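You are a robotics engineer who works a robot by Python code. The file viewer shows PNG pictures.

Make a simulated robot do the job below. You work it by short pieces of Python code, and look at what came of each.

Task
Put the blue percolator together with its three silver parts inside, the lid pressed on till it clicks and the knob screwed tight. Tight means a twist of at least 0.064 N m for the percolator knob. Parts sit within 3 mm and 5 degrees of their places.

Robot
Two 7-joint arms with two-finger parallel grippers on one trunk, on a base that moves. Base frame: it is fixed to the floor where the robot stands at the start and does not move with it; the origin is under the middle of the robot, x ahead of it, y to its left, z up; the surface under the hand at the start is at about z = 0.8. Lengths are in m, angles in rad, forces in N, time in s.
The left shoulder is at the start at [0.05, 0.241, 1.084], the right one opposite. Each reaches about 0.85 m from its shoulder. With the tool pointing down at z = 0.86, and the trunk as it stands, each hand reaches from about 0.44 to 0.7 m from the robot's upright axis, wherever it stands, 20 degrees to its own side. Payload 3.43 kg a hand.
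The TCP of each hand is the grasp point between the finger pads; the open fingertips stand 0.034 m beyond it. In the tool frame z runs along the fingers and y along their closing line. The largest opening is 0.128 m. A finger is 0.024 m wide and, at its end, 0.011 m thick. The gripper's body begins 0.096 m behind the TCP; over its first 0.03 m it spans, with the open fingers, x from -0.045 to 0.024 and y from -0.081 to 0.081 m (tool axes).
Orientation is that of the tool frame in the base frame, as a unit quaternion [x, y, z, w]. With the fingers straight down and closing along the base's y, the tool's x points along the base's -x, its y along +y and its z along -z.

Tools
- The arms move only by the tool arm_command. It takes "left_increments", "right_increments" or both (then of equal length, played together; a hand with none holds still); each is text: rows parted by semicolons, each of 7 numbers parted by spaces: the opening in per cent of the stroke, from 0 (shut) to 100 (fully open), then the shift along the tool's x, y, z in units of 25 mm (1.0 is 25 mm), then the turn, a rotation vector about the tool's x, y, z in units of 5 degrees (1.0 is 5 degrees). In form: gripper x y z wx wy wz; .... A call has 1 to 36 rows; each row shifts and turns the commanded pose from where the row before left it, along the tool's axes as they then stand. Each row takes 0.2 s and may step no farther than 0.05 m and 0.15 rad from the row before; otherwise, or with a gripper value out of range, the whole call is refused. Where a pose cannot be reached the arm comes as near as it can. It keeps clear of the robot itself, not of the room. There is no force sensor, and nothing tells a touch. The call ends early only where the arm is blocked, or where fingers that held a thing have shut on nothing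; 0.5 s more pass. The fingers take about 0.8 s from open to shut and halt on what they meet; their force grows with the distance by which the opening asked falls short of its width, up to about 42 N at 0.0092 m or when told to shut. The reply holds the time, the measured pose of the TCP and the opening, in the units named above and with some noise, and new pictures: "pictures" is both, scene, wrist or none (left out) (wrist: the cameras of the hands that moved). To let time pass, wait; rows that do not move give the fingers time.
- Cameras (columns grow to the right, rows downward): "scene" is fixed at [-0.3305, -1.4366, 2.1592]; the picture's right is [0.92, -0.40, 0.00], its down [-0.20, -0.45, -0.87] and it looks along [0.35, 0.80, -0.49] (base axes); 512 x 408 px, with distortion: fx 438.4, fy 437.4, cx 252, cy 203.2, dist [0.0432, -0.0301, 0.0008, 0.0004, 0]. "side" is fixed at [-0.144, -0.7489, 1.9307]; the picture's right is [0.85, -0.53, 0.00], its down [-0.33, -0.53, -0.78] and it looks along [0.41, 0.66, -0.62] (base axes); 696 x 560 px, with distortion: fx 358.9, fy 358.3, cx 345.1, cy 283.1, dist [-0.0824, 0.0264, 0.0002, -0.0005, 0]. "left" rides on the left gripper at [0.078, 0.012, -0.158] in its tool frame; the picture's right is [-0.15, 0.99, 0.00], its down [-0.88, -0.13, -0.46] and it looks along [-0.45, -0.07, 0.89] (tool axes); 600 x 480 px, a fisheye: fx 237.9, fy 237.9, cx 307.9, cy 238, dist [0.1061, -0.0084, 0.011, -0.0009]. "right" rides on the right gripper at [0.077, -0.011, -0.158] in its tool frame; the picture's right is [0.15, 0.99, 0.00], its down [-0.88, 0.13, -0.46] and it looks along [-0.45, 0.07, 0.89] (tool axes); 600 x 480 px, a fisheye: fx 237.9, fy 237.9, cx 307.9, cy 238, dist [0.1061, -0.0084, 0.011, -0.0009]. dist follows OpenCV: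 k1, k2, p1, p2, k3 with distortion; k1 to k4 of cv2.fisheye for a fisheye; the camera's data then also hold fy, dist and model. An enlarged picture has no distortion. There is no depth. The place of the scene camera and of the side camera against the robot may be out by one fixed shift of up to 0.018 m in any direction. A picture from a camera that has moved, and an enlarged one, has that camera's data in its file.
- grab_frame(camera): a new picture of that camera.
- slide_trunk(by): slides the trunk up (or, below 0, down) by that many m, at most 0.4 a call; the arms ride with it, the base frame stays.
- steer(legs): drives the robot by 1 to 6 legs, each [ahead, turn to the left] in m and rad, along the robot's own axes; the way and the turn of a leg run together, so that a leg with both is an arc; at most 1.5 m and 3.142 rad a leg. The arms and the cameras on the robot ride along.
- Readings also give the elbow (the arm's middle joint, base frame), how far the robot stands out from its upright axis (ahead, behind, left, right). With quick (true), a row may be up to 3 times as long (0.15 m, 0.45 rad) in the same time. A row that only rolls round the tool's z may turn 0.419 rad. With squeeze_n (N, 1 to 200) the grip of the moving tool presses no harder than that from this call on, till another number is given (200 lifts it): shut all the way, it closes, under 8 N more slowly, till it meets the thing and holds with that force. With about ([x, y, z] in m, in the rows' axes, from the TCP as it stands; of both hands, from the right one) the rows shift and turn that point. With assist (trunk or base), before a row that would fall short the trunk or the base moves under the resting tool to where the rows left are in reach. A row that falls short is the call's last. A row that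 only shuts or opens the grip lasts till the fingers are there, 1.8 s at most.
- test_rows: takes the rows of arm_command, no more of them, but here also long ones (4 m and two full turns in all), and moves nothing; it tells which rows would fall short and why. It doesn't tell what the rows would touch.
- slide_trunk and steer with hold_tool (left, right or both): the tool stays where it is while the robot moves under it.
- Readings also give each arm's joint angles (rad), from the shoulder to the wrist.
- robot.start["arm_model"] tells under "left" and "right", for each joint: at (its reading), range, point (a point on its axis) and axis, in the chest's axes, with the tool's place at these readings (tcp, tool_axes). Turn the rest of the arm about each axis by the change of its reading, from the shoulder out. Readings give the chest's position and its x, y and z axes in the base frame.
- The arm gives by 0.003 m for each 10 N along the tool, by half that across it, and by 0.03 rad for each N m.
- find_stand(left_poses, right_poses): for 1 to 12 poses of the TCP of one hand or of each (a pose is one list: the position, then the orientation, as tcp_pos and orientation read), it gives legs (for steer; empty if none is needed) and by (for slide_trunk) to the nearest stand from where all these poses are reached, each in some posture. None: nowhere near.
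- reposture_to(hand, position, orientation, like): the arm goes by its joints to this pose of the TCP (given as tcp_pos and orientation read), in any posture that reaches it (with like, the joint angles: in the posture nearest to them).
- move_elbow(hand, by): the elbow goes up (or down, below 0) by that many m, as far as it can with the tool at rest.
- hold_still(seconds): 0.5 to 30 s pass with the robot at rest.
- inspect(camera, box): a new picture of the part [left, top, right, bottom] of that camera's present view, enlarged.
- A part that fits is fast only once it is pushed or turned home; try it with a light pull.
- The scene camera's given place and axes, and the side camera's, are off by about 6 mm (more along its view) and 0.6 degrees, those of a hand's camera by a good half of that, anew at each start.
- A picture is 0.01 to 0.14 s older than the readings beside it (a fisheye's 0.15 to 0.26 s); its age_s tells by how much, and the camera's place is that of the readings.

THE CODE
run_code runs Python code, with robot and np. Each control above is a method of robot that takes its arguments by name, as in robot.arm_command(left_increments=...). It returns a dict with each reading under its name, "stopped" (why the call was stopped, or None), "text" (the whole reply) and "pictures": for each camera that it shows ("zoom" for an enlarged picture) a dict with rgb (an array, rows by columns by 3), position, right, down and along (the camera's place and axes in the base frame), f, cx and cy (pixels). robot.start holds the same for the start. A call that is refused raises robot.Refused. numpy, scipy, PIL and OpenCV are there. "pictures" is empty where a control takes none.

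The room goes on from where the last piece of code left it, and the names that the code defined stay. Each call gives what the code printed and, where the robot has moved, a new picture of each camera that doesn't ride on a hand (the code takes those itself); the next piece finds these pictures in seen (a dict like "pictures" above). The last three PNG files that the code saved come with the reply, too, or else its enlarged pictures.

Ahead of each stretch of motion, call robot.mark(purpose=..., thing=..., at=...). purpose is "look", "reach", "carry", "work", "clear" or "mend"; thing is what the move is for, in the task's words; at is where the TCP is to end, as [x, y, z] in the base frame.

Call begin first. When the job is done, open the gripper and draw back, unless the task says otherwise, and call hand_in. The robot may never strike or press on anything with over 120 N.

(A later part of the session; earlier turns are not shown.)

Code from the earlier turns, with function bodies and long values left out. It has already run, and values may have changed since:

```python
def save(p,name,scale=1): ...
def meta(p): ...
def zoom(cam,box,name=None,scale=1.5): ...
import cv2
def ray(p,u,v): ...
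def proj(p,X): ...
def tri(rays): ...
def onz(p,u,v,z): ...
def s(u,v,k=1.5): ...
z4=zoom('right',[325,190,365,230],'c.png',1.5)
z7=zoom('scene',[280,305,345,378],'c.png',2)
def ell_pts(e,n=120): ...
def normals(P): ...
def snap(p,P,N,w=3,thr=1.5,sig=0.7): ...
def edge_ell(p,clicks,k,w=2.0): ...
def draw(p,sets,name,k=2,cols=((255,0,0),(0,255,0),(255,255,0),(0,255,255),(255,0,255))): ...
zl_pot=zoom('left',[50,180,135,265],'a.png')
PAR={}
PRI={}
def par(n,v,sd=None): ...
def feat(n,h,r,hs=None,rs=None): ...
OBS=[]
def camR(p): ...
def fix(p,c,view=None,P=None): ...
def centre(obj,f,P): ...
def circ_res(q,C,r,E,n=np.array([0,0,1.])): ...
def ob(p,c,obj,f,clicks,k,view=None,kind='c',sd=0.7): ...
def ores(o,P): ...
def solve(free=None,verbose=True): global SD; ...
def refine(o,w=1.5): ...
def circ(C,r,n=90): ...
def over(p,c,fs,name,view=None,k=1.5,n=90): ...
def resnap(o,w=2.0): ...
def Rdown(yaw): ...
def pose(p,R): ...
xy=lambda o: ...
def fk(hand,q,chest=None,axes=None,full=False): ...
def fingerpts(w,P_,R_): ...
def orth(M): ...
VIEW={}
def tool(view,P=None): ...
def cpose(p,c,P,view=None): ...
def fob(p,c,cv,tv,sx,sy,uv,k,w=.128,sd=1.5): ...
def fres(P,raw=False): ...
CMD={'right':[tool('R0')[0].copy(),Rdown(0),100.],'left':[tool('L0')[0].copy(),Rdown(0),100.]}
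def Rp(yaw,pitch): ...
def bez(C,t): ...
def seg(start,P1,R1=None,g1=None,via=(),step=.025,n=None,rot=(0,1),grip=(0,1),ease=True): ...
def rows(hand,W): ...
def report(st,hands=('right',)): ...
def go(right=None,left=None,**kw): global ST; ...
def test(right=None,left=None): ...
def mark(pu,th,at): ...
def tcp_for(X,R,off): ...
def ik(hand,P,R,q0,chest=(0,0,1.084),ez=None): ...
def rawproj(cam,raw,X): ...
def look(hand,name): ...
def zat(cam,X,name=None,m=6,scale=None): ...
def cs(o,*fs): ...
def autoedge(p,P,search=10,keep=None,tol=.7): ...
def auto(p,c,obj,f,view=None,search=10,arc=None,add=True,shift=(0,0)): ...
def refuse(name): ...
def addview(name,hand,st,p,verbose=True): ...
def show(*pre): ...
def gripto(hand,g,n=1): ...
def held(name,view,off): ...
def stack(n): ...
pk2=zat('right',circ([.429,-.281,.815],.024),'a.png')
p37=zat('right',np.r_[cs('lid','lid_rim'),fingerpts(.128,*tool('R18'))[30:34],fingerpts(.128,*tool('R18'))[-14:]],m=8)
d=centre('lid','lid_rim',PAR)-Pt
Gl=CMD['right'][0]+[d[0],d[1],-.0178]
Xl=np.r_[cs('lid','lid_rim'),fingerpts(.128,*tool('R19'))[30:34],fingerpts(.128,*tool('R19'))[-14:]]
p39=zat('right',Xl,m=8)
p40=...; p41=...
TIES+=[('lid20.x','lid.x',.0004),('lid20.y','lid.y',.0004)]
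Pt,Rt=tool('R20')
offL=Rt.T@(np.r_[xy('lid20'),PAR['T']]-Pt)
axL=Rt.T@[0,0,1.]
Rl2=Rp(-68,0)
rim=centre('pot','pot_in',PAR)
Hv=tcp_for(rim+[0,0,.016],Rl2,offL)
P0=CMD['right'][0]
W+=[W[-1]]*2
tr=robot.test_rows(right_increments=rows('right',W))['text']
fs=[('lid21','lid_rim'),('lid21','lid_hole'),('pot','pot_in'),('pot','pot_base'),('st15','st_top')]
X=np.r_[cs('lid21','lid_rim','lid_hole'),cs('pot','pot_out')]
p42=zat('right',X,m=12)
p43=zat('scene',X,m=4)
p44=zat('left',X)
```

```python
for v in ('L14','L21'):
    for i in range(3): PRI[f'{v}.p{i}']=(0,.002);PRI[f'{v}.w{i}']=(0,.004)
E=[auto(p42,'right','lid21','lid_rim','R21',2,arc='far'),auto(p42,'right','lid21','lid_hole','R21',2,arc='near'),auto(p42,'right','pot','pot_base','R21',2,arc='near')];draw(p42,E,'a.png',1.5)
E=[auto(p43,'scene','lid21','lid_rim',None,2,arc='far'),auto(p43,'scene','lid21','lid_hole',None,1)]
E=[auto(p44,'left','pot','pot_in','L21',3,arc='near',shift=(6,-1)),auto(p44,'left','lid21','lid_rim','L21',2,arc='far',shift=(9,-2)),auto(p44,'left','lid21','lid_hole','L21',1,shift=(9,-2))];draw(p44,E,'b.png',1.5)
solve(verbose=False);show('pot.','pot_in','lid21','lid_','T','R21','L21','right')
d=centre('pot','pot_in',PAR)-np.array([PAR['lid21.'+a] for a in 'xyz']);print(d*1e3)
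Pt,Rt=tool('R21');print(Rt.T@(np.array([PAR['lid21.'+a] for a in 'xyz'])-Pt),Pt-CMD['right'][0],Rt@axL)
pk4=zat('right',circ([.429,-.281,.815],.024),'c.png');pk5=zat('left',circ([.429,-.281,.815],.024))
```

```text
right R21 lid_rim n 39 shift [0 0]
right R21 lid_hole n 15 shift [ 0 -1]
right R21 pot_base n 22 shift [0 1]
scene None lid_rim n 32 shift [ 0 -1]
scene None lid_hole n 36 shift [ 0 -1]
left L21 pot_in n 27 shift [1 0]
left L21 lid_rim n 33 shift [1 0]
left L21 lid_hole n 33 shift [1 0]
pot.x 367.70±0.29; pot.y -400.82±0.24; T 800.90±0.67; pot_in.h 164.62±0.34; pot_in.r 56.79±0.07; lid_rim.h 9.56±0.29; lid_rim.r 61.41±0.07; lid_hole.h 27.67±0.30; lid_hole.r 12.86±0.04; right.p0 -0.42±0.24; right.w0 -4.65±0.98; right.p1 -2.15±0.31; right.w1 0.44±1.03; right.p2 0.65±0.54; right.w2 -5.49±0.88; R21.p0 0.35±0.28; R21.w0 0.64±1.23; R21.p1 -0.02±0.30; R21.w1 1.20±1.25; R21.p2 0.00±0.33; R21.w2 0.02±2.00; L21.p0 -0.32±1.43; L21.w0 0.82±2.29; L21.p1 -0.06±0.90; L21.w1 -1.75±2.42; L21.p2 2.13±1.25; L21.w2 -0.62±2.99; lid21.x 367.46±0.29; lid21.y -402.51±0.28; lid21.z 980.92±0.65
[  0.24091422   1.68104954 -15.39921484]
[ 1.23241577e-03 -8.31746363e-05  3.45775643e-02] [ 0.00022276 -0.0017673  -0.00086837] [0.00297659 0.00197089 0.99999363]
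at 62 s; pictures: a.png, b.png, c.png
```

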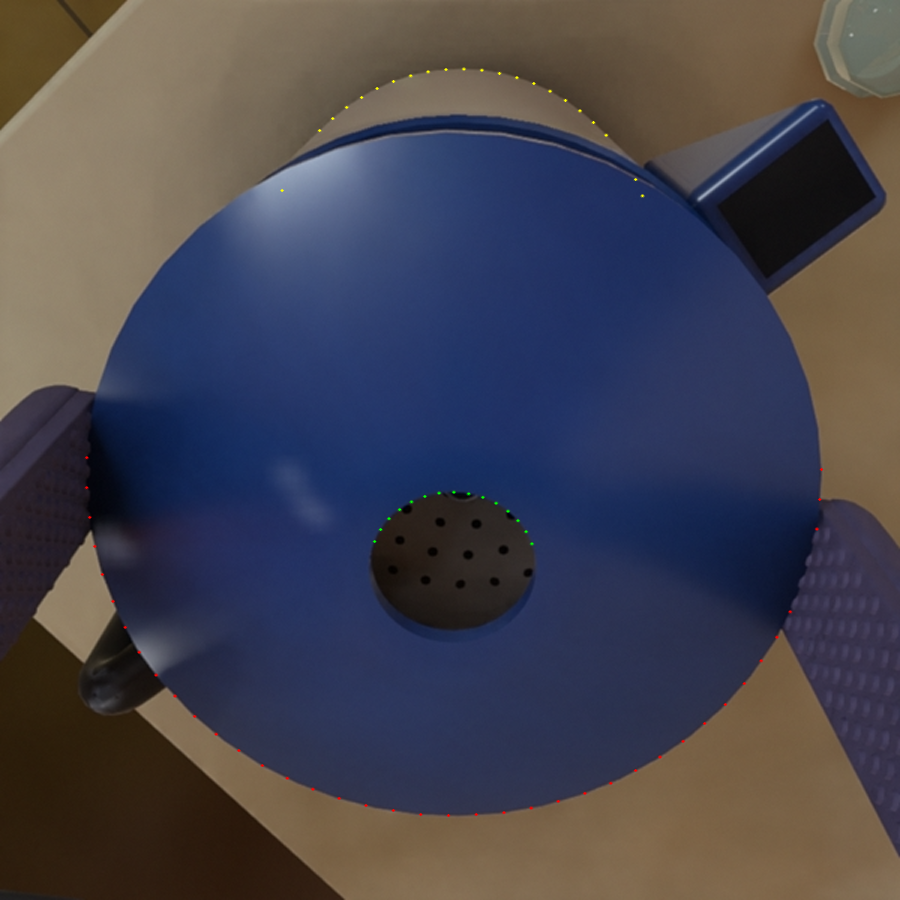

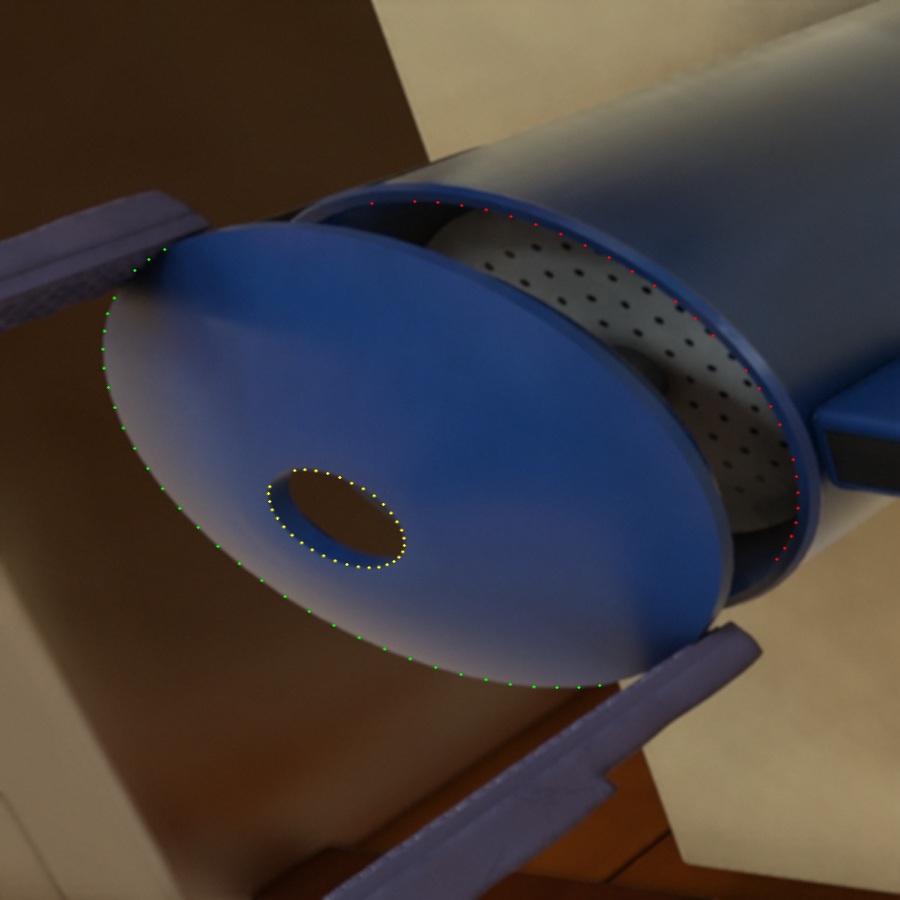

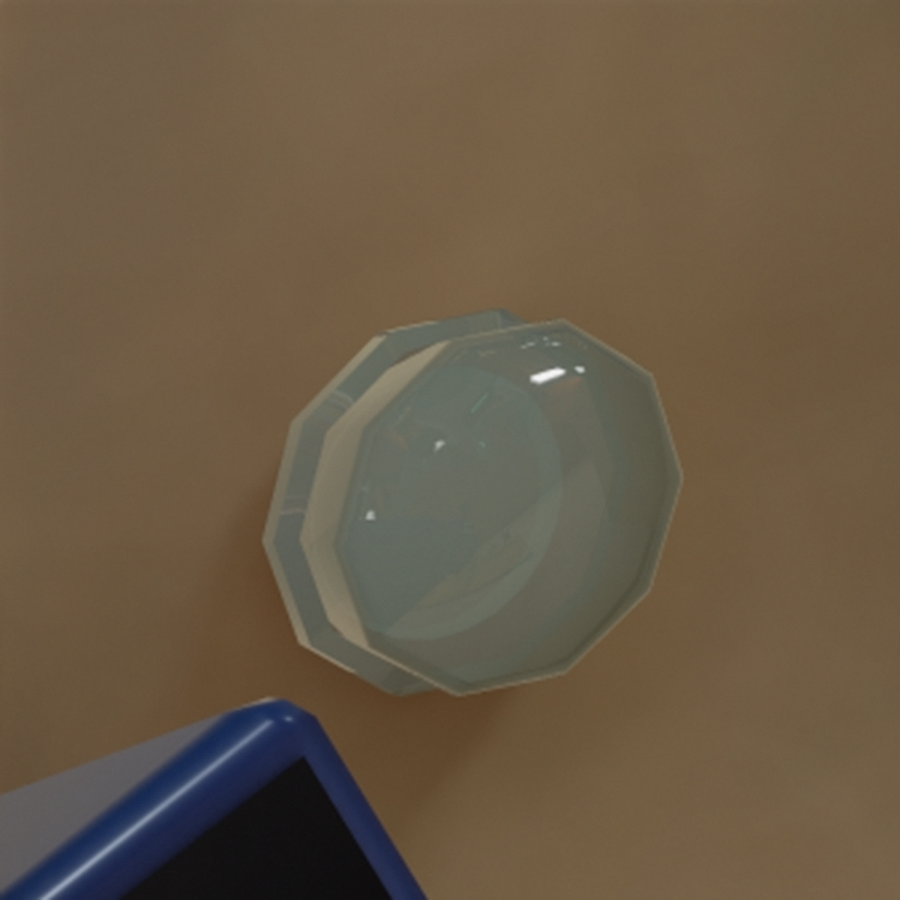

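```python
P0=CMD['right'][0];P1=P0+[d[0],d[1]*.8,d[2]+.0015]
W=seg(CMD['right'],P1,n=3);W+=[W[-1]]*2;go(W)
def lidmeas(n,pics=True):
    v=f'R{n}';o=f'lid{n}';look('right',v);held(o,v,offL)
    fs=[(o,'lid_rim'),(o,'lid_hole'),('pot','pot_in'),('pot','pot_base'),('st15','st_top')];X=np.r_[cs(o,'lid_rim','lid_hole'),cs('pot','pot_out')]
    a=zat('right',X,m=12);b=zat('scene',X,m=4);c=zat('left',X)
    auto(a,'right',o,'lid_rim',v,4,arc='far');auto(a,'right',o,'lid_hole',v,4,arc='near');auto(a,'right','pot','pot_base',v,3,arc='near')
    auto(b,'scene',o,'lid_rim',None,4,arc='far');auto(b,'scene',o,'lid_hole',None,3)
    auto(c,'left',o,'lid_rim','L21',5,arc='far');auto(c,'left',o,'lid_hole','L21',3)
    solve([k for k in PAR if k.startswith((v+'.',o+'.'))],verbose=False)
    X=np.array([PAR[f'{o}.{k}'] for k in 'xyz']);Pt,Rt=tool(v)
    print('lid foot - rim mm',((X-centre('pot','pot_in',PAR))*1e3).round(2),'in tool',(Rt.T@(X-Pt)*1e3).round(2),'tcp-cmd',((Pt-CMD['right'][0])*1e3).round(2))
    over(a,'right',fs,'a.png',v);over(b,'scene',fs,'b.png',k=2);over(c,'left',fs,'c.png','L21')
    return X
Xl=lidmeas(22)
```

```text
t 63.4 stopped None chest [-0.0, 0.0007, 1.1634] base [-0.0031, 0.0021, -0.0]
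right cmd [ 0.3681 -0.4004  1.0025] err mm [ 1.4 -1.3 -2.7] rot [-0.0044  0.0006  0.0047] w 0.1212 q [2.224, 1.41, -2.037, 1.997, -1.41, 1.696, -1.386] elbow [0.1083, -0.5436, 1.1949]
R22 cam [ 0.3676 -0.4008  1.002 ] read [ 0.3695 -0.4017  0.9998] fk [ 0.3694 -0.4006  1.0011] dR read [-0.0015 -0.0009  0.0006] fk [-0.0015 -0.0016 -0.0002]
right R22 lid_rim n 38 shift [0 0]
right R22 lid_hole n 15 shift [0 0]
right R22 pot_base n 22 shift [ 3 -2]
scene None lid_rim n 31 shift [0 0]
scene None lid_hole n 35 shift [ 0 -1]
left L21 lid_rim n 36 shift [-3  0]
left L21 lid_hole n 36 shift [-2  0]
lid foot - rim mm [0.82 0.58 0.8 ] in tool [ 1.38 -0.08 34.38] tcp-cmd [ 1.09 -0.88 -1.76]
at 63 s; pictures: scene, side, a.png, b.png, c.png
```

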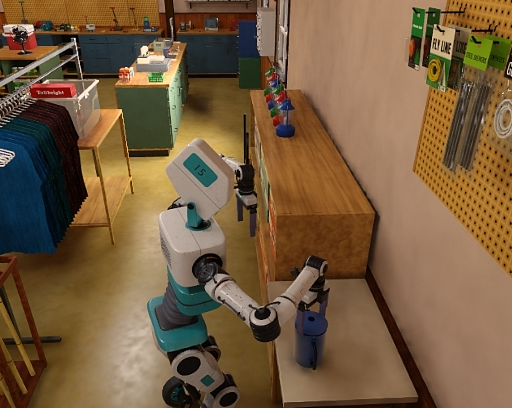

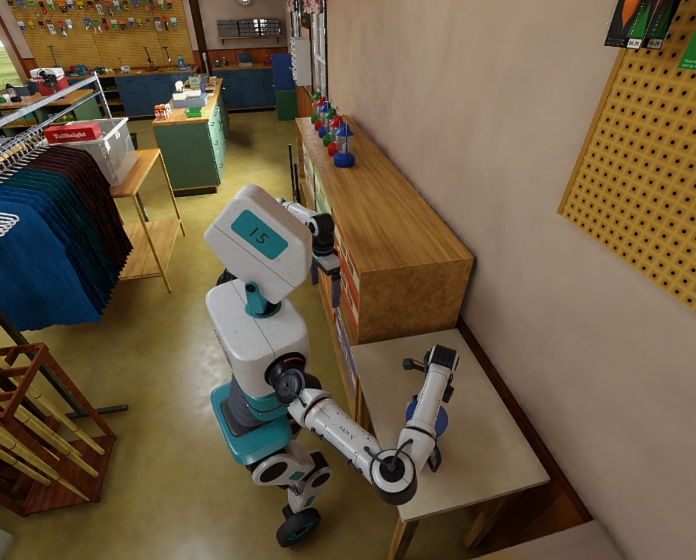

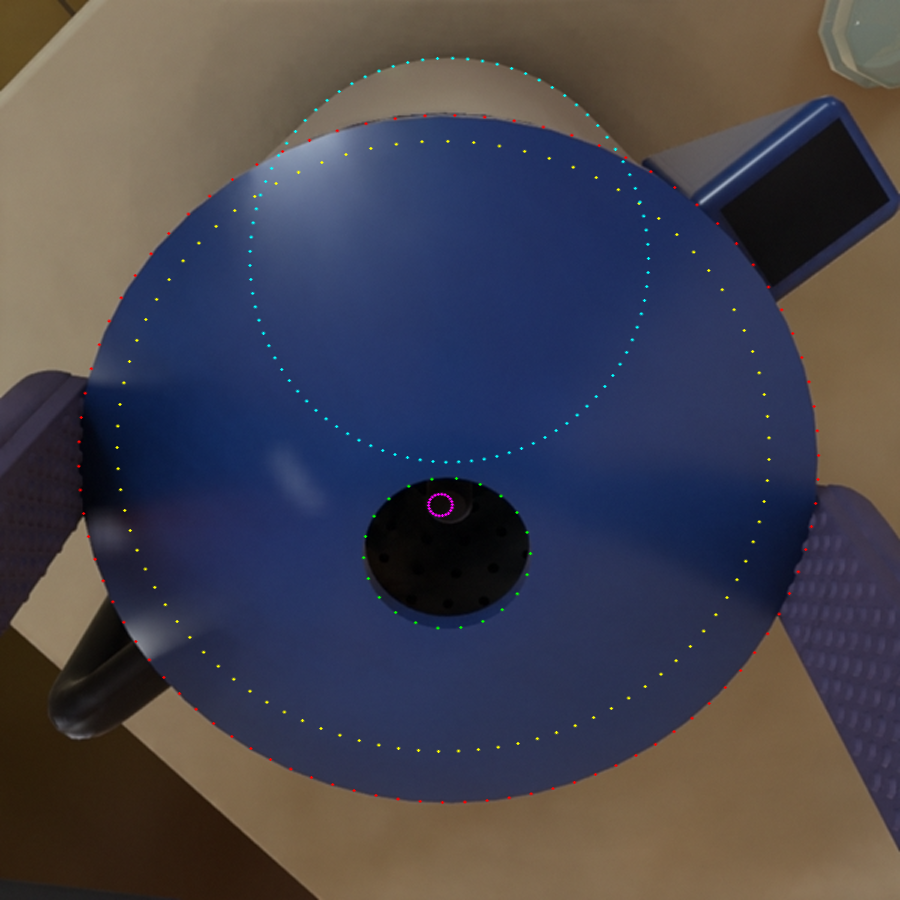

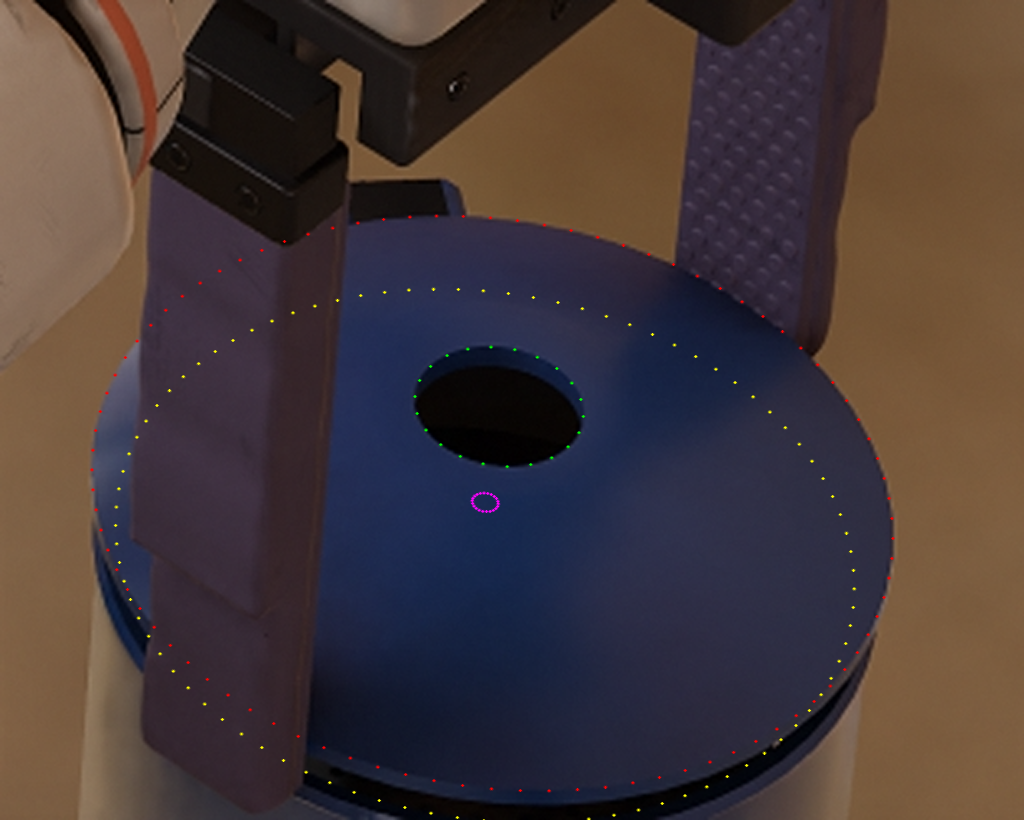

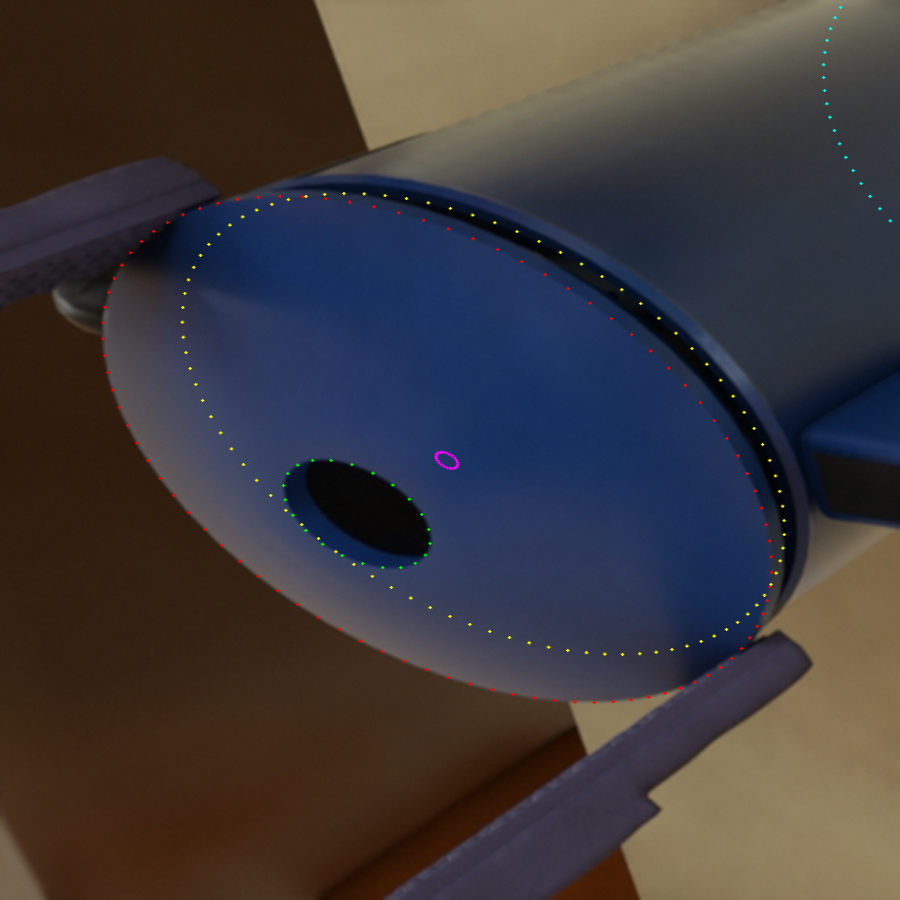

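```python
def bright(p,g=.5):
    q=dict(p);q['rgb']=(255*(np.asarray(p['rgb'])/255.)**g).astype(np.uint8);return q
p45=zat('right',cs('lid22','lid_hole'));over(bright(p45),'right',[('st15','st_top'),('lid22','lid_hole')],'a.png','R22')
def warp(a,b):
    k=b['f']/a['f'];M=np.array([[k,0,b['cx']-k*a['cx']],[0,k,b['cy']-k*a['cy']]])
    return cv2.warpAffine(np.asarray(a['rgb']).astype(np.uint8),M,b['rgb'].shape[1::-1],flags=cv2.INTER_CUBIC)
def anag(a,b,name,k=2):
    A=warp(a,b).mean(2);B=np.asarray(b['rgb']).mean(2);im=np.clip(np.stack([A,B,B],-1)*1.8,0,255).astype(np.uint8);save({'rgb':im},name,k)
p46=zoom('scene',[280,305,345,378]);anag(z7,p46,'b.png')
p47=zat('left',np.r_[cs('lid22','lid_rim'),cs('pot','pot_out')],m=10);anag(p44,p47,'c.png',1.5)
```

```text
at 63 s; pictures: a.png, b.png, c.png
```

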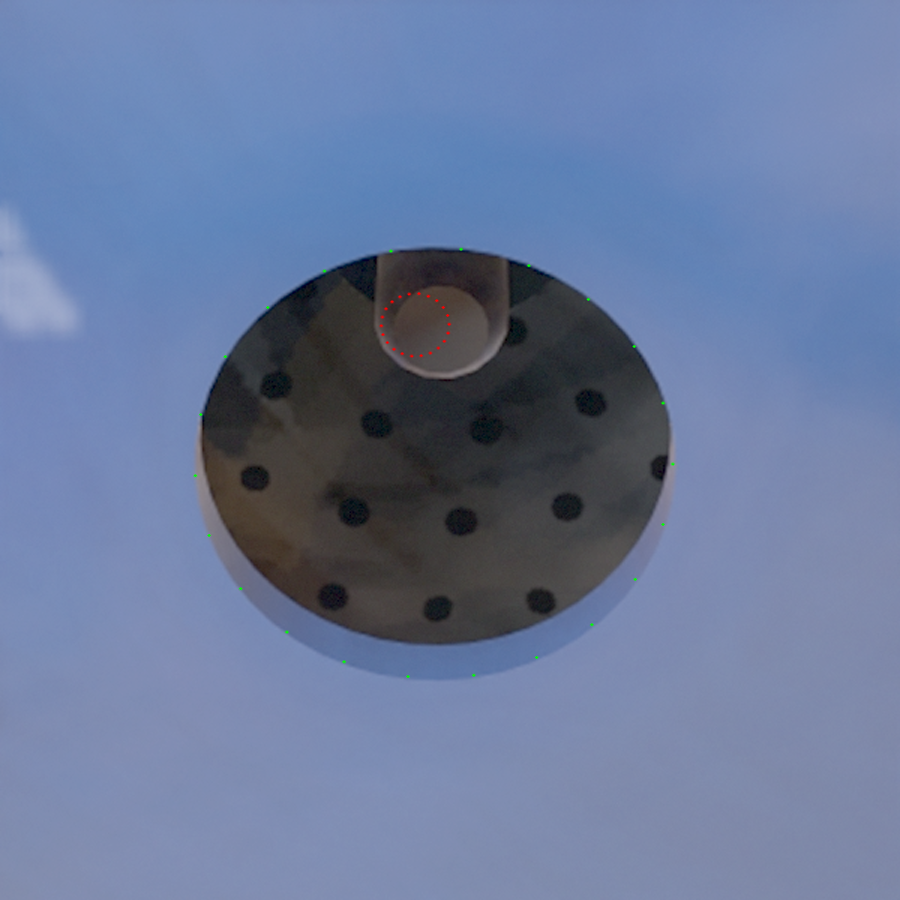

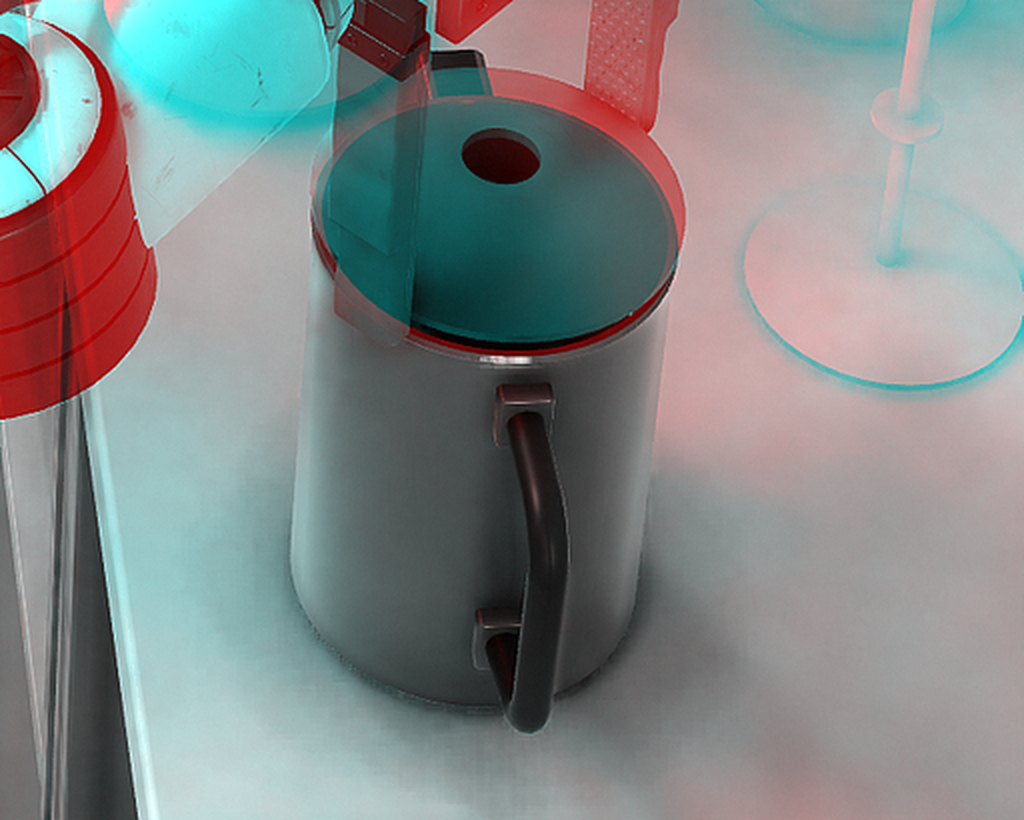

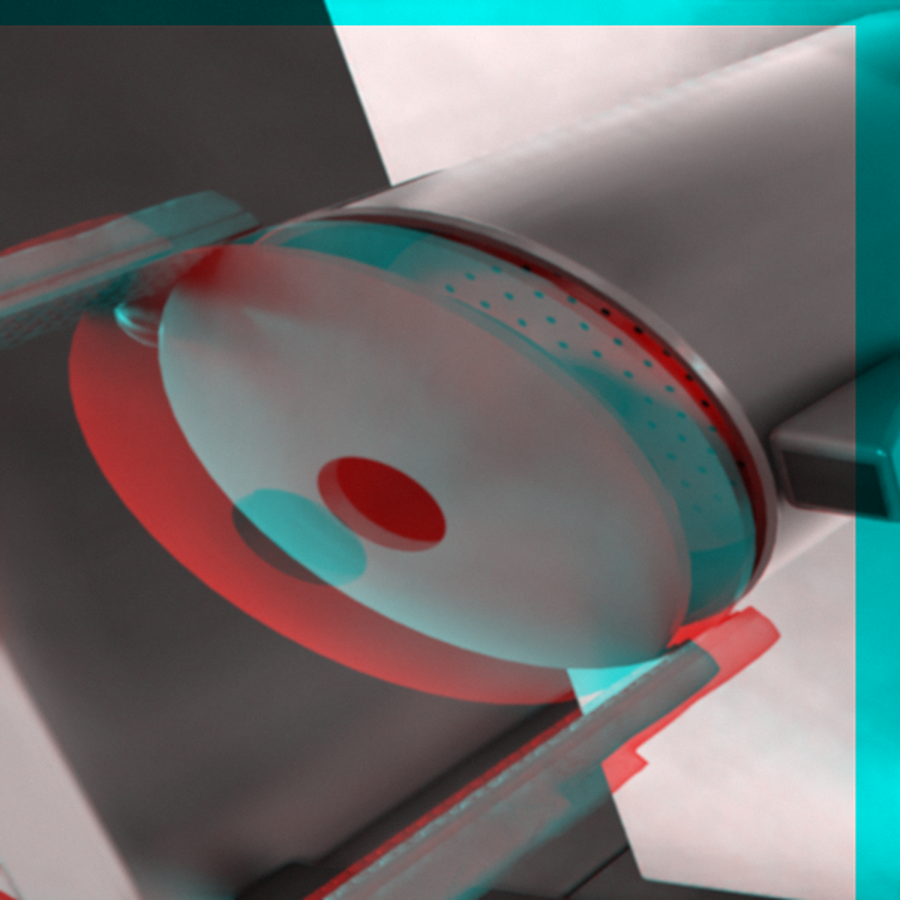

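```python
a22=[o for o in OBS if o['view']=='R22'][0]['p']
par('sp.h',.161,.01);par('sp.r',0,.001)
for n,X_ in zip('ABCD',[(.3893,-.3182),(.4039,-.3237),(.3822,-.3384),(.3963,-.3439)]): par(f'sp{n}.x',X_[0]);par(f'sp{n}.y',X_[1])
def spob(p,c,v,uvs,k=1.5,sd=1.):
    for n,uv in zip('ABCD',uvs):
        if uv: ob(p,c,'sp'+n,'sp',[uv],k,v,'p',sd)
spob(z4,'right','R0',[(418,535),(349,641),(268,453),(196,558)]);spob(zl_pot,'left','L0',[(800,553),(811,606),(704,537),(717,592)],sd=1.5)
spob(pk2,'right','R14',[(393,545),(340,689),(198,496),None]);spob(p42,'right','R21',[(830,120),(875,195),(717,207),(768,277)]);spob(pk4,'right','R21',[(305,757)])
spob(a22,'right','R22',[(840,117),(890,198),(721,213),(775,287)])
ob(p45,'right','st15','st_top',[(441,329)],1.5,'R22','p',1.5)
def prune(keep):
    return [n for n in PAR if not(n[0] in 'LR' and n[1].isdigit() and n.split('.')[0] not in keep)]
used={o['view'] for o in OBS}
solve(prune(used),verbose=False);show('pot.','st15','pl15','lid21','lid22','R21','R22','sp')
print((np.array([PAR['lid22.'+a] for a in 'xyz'])-centre('pot','pot_in',PAR))*1e3)
print([(o['view'],o['obj'],o['f'],round(float(np.sqrt(np.mean(ores(o,PAR)**2))),2)) for o in OBS[-36:]])
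```

```text
pot.x 367.79±0.27; pot.y -400.73±0.23; st15.x 368.43±0.35; st15.y -400.35±0.38; st15.z 804.56±0.99; pl15.x 368.16±0.28; pl15.y -400.06±0.25; pl15.z 939.97±0.63; R21.p0 0.22±0.25; R21.w0 1.19±1.15; R21.p1 0.10±0.26; R21.w1 0.58±1.17; R21.p2 0.26±0.29; R21.w2 1.06±1.49; lid21.x 367.39±0.27; lid21.y -402.51±0.25; lid21.z 980.97±0.64; R22.p0 -0.12±0.25; R22.w0 -2.27±1.19; R22.p1 -0.50±0.26; R22.w1 1.33±1.21; R22.p2 -0.22±0.29; R22.w2 -0.93±1.66; lid22.x 368.42±0.27; lid22.y -400.33±0.25; lid22.z 966.35±0.64; sp.h 161.13±0.40; sp.r 0.00±1.00; spA.x 389.68±0.28; spA.y -318.33±0.22; spB.x 404.47±0.30; spB.y -323.59±0.23; spC.x 382.31±0.29; spC.y -338.68±0.25; spD.x 396.96±0.31; spD.y -344.02±0.25
[0.63255138 0.40015711 0.84820455]
[('R21', 'lid21', 'lid_rim', 0.25), ('R21', 'lid21', 'lid_hole', 0.24), ('R21', 'pot', 'pot_base', 0.52), (None, 'lid21', 'lid_rim', 0.4), (None, 'lid21', 'lid_hole', 0.24), ('L21', 'pot', 'pot_in', 0.47), ('L21', 'lid21', 'lid_rim', 0.25), ('L21', 'lid21', 'lid_hole', 0.24), ('R22', 'lid22', 'lid_rim', 0.54), ('R22', 'lid22', 'lid_hole', 0.14), ('R22', 'pot', 'pot_base', 0.38), (None, 'lid22', 'lid_rim', 0.26), (None, 'lid22', 'lid_hole', 0.35), ('L21', 'lid22', 'lid_rim', 0.22), ('L21', 'lid22', 'lid_hole', 0.37), ('R0', 'spA', 'sp', 0.16), ('R0', 'spB', 'sp', 0.42), ('R0', 'spC', 'sp', 1.87), ('R0', 'spD', 'sp', 0.86), ('L0', 'spA', 'sp', 0.66), ('L0', 'spB', 'sp', 1.42), ('L0', 'spC', 'sp', 1.02), ('L0', 'spD', 'sp', 0.41), ('R14', 'spA', 'sp', 0.86), ('R14', 'spB', 'sp', 0.91), ('R14', 'spC', 'sp', 0.25), ('R21', 'spA', 'sp', 0.79), ('R21', 'spB', 'sp', 0.78), ('R21', 'spC', 'sp', 1.34), ('R21', 'spD', 'sp', 0.3), ('R21', 'spA', 'sp', 0.13), ('R22', 'spA', 'sp', 1.0), ('R22', 'spB', 'sp', 1.23), ('R22', 'spC', 'sp', 1.08), ('R22', 'spD',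 'sp', 1.08), ('R22', 'st15', 'st_top', 1.91)]
at 63 s; pictures: none, as the robot has not moved
```

```python
P0=CMD['right'][0];Pent=P0+[-.0005,-.0003,-.00085]
mark('work','lid',Pent+[0,0,-.0065])
go([[Pent+[0,0,z],Rl2,0] for z in (.0003,-.0015,-.0035,-.0055,-.0075,-.0075,-.0075)])
Xl=lidmeas(23)
```

```text
t 64.9 stopped None chest [-0.0002, 0.0007, 1.1634] base [-0.0031, 0.0021, -0.0]
right cmd [ 0.3676 -0.4007  0.9941] err mm [ 1.4 -0.8  0.7] rot [-0.0044  0.0006  0.0047] w 0.1212 q [2.211, 1.419, -2.04, 2.004, -1.421, 1.682, -1.388] elbow [0.1074, -0.5441, 1.192]
R23 cam [ 0.3679 -0.4009  0.9958] read [ 0.369  -0.4015  0.9948] fk [ 0.3686 -0.401   0.9949] dR read [-0.0006  0.0007 -0.0009] fk [ 0.0016 -0.0013 -0.0015]
right R23 lid_rim n 38 shift [0 0]
right R23 lid_hole n 15 shift [-1  0]
right R23 pot_base n 21 shift [1 0]
scene None lid_rim n 32 shift [-1  0]
scene None lid_hole n 33 shift [-1  0]
left L21 lid_rim n 36 shift [-3 -1]
left L21 lid_hole n 36 shift [-3 -1]
lid foot - rim mm [-0.02  0.24 -5.24] in tool [ 1.12 -0.1  34.72] tcp-cmd [ 0.71 -0.7   0.86]
at 65 s; pictures: scene, side, a.png, b.png, c.png
```

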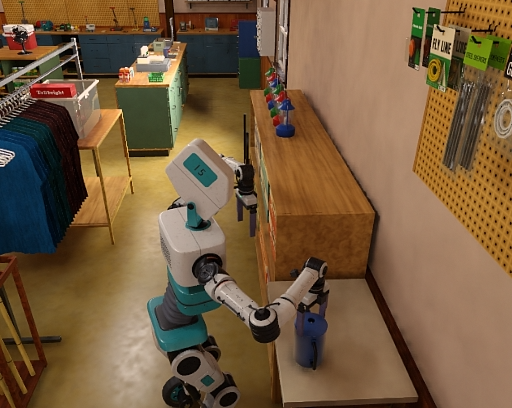

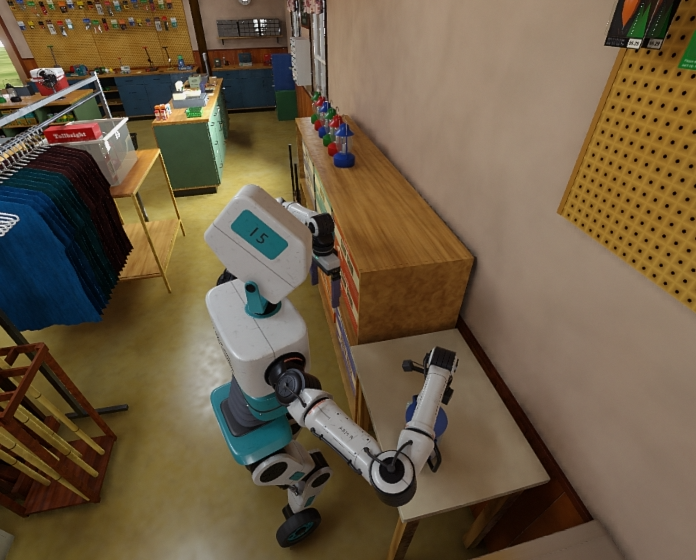

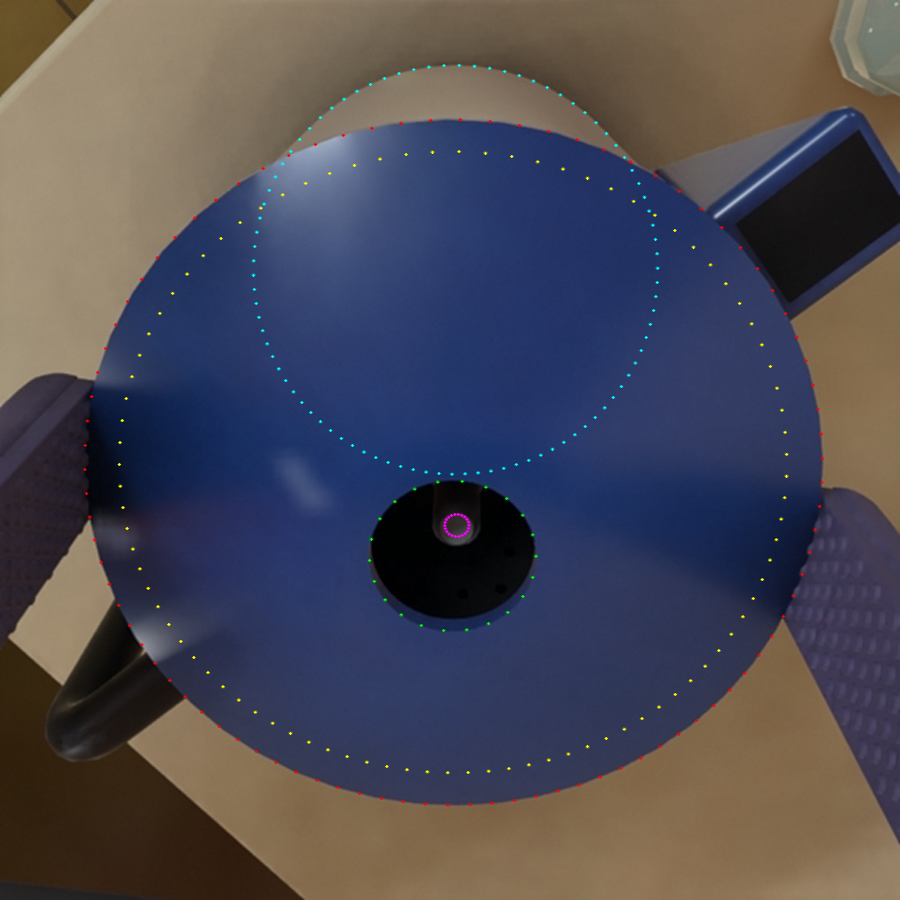

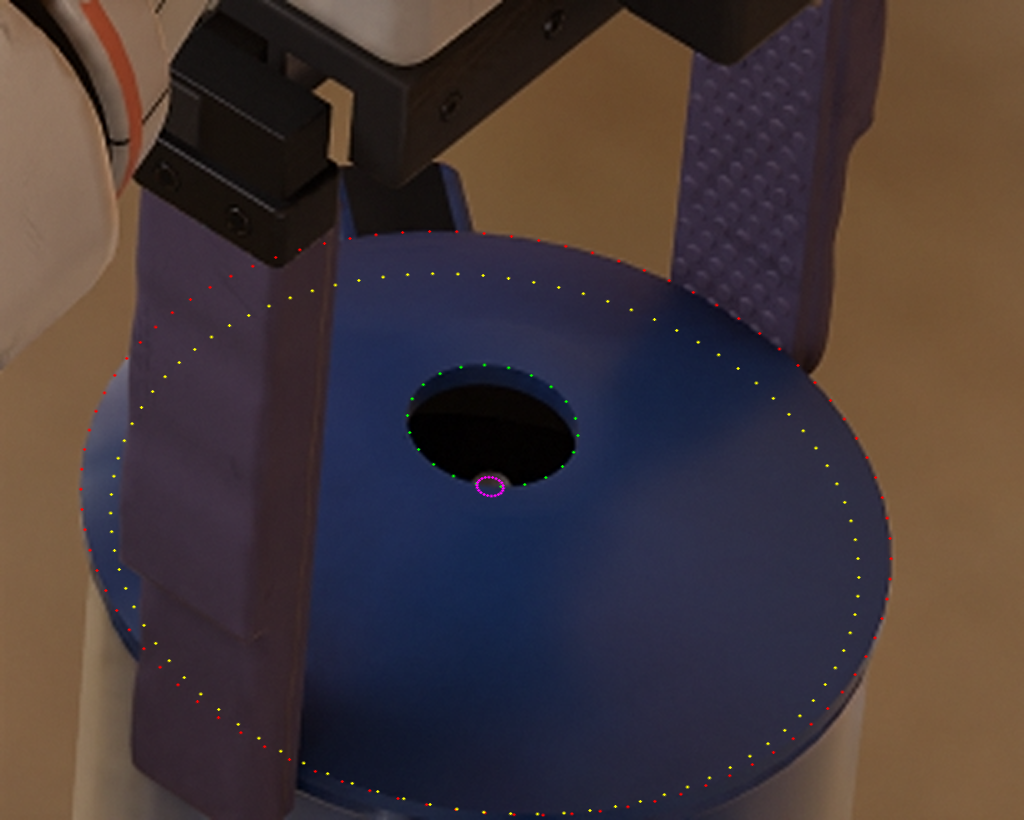

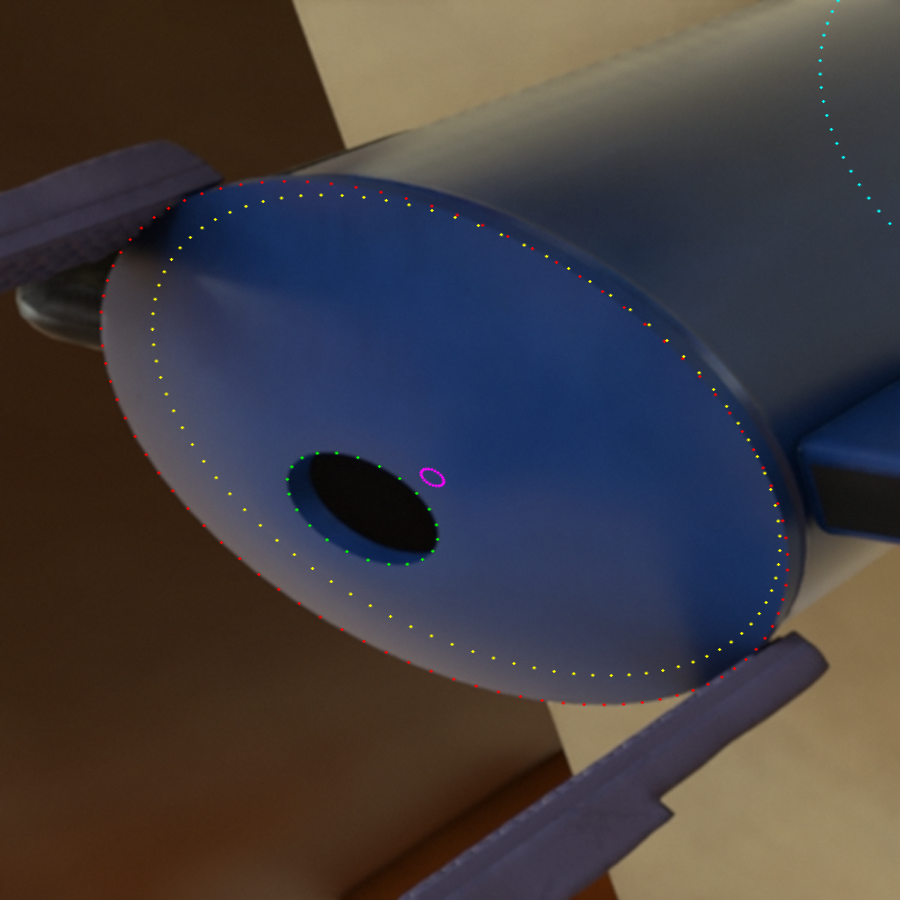

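```python
go([[Pent+[0,0,z],Rl2,0] for z in (-.0095,-.0115,-.0135,-.0155,-.0165,-.0165,-.0165)])
Xl=lidmeas(24)
```

```text
t 66.4 stopped None chest [-0.0005, 0.0002, 1.1631] base [-0.0031, 0.0021, -0.0]
right cmd [ 0.3676 -0.4007  0.9851] err mm [ 0.6 -1.1  9.5] rot [-0.0072  0.      0.0031] w 0.1212 q [2.203, 1.419, -2.039, 2.002, -1.428, 1.679, -1.389] elbow [0.1057, -0.5465, 1.1935]
R24 cam [ 0.3679 -0.4009  0.9945] read [ 0.3682 -0.4018  0.9946] fk [ 0.3692 -0.4024  0.9924] dR read [ 0.0016  0.0034 -0.001 ] fk [ 0.0028  0.0025 -0.0015]
right R24 lid_rim n 38 shift [0 0]
right R24 lid_hole n 15 shift [0 0]
right R24 pot_base n 22 shift [1 1]
scene None lid_rim n 33 shift [-2 -3]
scene None lid_hole n 34 shift [-2 -3]
left L21 lid_rim n 36 shift [-2 -1]
left L21 lid_hole n 36 shift [-2  0]
lid foot - rim mm [ 0.16  0.06 -6.53] in tool [ 1.23 -0.11 34.61] tcp-cmd [ 0.88 -0.82  8.47]
at 66 s; pictures: scene, side, a.png, b.png, c.png
```

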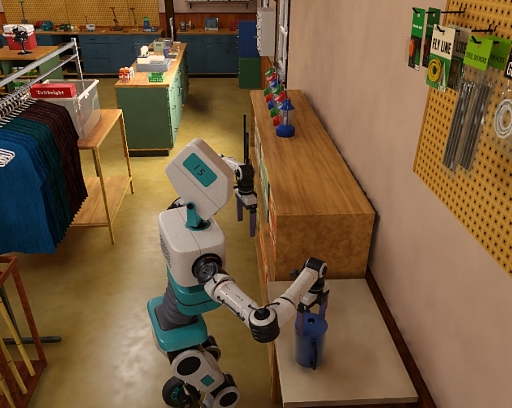

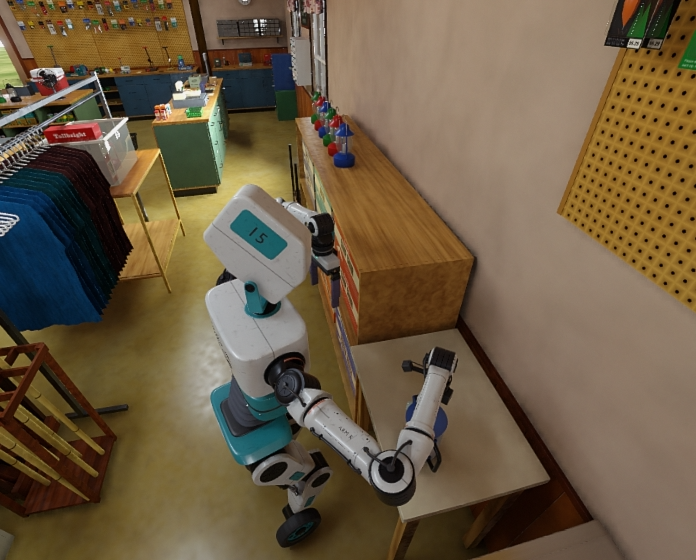

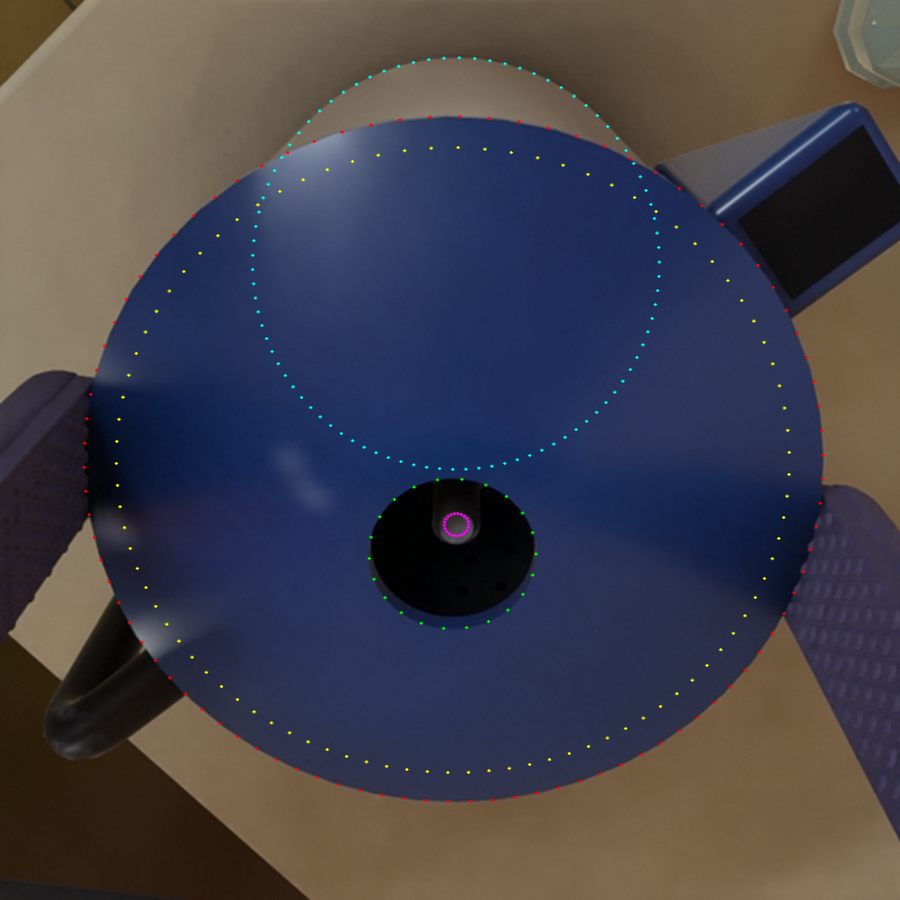

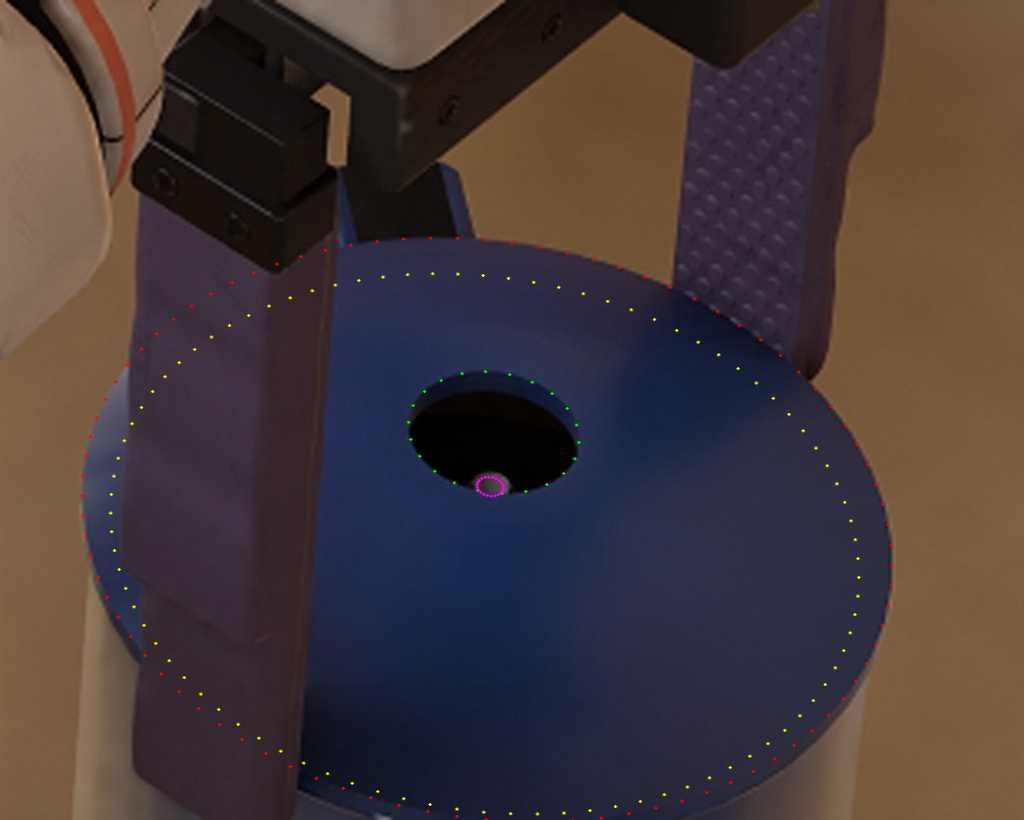

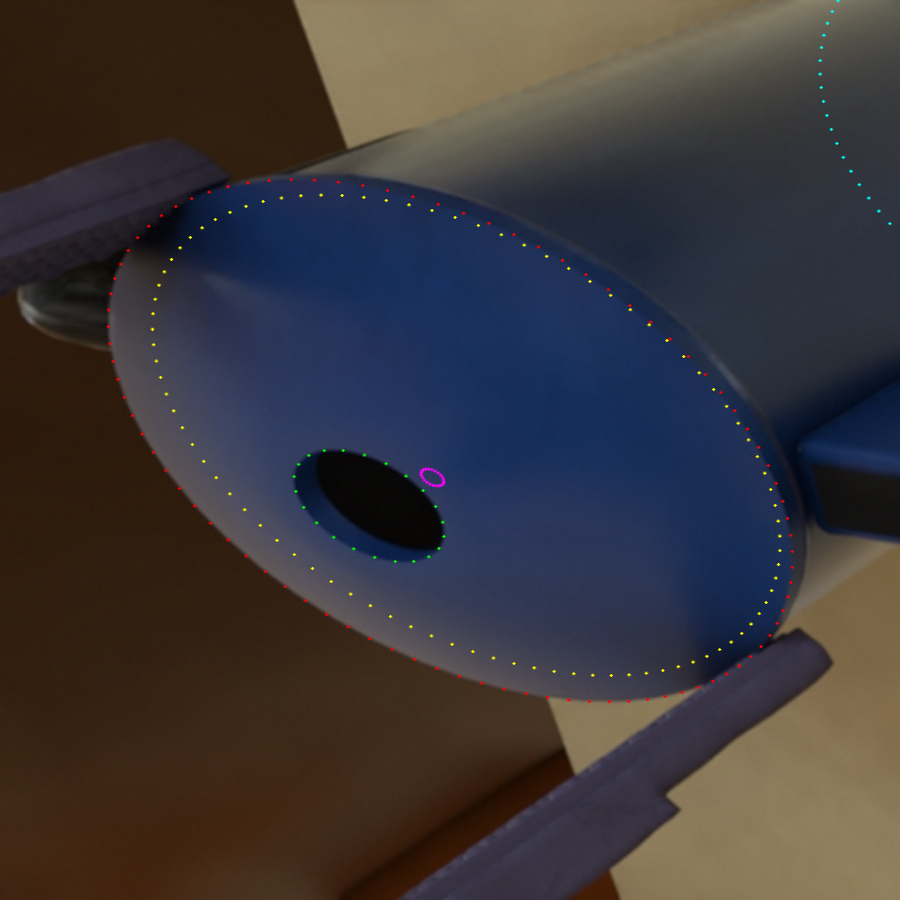

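```python
feat('lid_low',.0065,PAR['lid_rim.r'],.003,.0001)
E=auto(p44,'left','lid21','lid_low','L21',1,arc='near');E2=auto(p43,'scene','lid21','lid_low',None,1,arc='near');solve(['lid_low.h'])
before=zoom('scene',[280,305,345,378]);beforeL=zat('left',np.r_[cs('lid24','lid_rim'),cs('pot','pot_out')],m=10)
go([[Pent+[0,0,z],Rl2,0] for z in (-.013,-.009,-.0065,-.005,-.0042,-.0042,-.0042)])
Xl=lidmeas(25)
after=zoom('scene',[280,305,345,378]);afterL=zat('left',np.r_[cs('lid24','lid_rim'),cs('pot','pot_out')],m=10)
anag(before,after,'a.png');anag(beforeL,afterL,'b.png',1.5)
```

```text
left L21 lid_low n 26 shift [0 0]
scene None lid_low n 21 shift [ 0 -1]
cost 185.92892307367538 3781
lid_low.h 6.6±0.1
t 67.9 stopped None chest [-0.0013, -0.0002, 1.1634] base [-0.0031, 0.0021, -0.0]
right cmd [ 0.3676 -0.4007  0.9974] err mm [ 1.1 -1.4 -1.9] rot [-0.0033  0.0022  0.0047] w 0.1212 q [2.29, 1.41, -2.126, 2.002, -1.41, 1.672, -1.389] elbow [0.1096, -0.5435, 1.1992]
R25 cam [ 0.3676 -0.4002  0.9971] read [ 0.3687 -0.4021  0.9955] fk [ 0.3683 -0.4012  0.9956] dR read [0.002  0.0007 0.0004] fk [ 0.0019  0.0003 -0.0014]
right R25 lid_rim n 38 shift [0 0]
right R25 lid_hole n 15 shift [0 0]
right R25 pot_base n 22 shift [ 0 -2]
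scene None lid_rim n 31 shift [2 1]
scene None lid_hole n 33 shift [2 0]
left L21 lid_rim n 36 shift [-1 -4]
left L21 lid_hole n 36 shift [-1 -3]
lid foot - rim mm [-0.19  0.14 -4.99] in tool [ 1.23 -0.13 34.6 ] tcp-cmd [ 0.55 -0.82 -2.3 ]
at 68 s; pictures: scene, side, c.png, a.png, b.png
```

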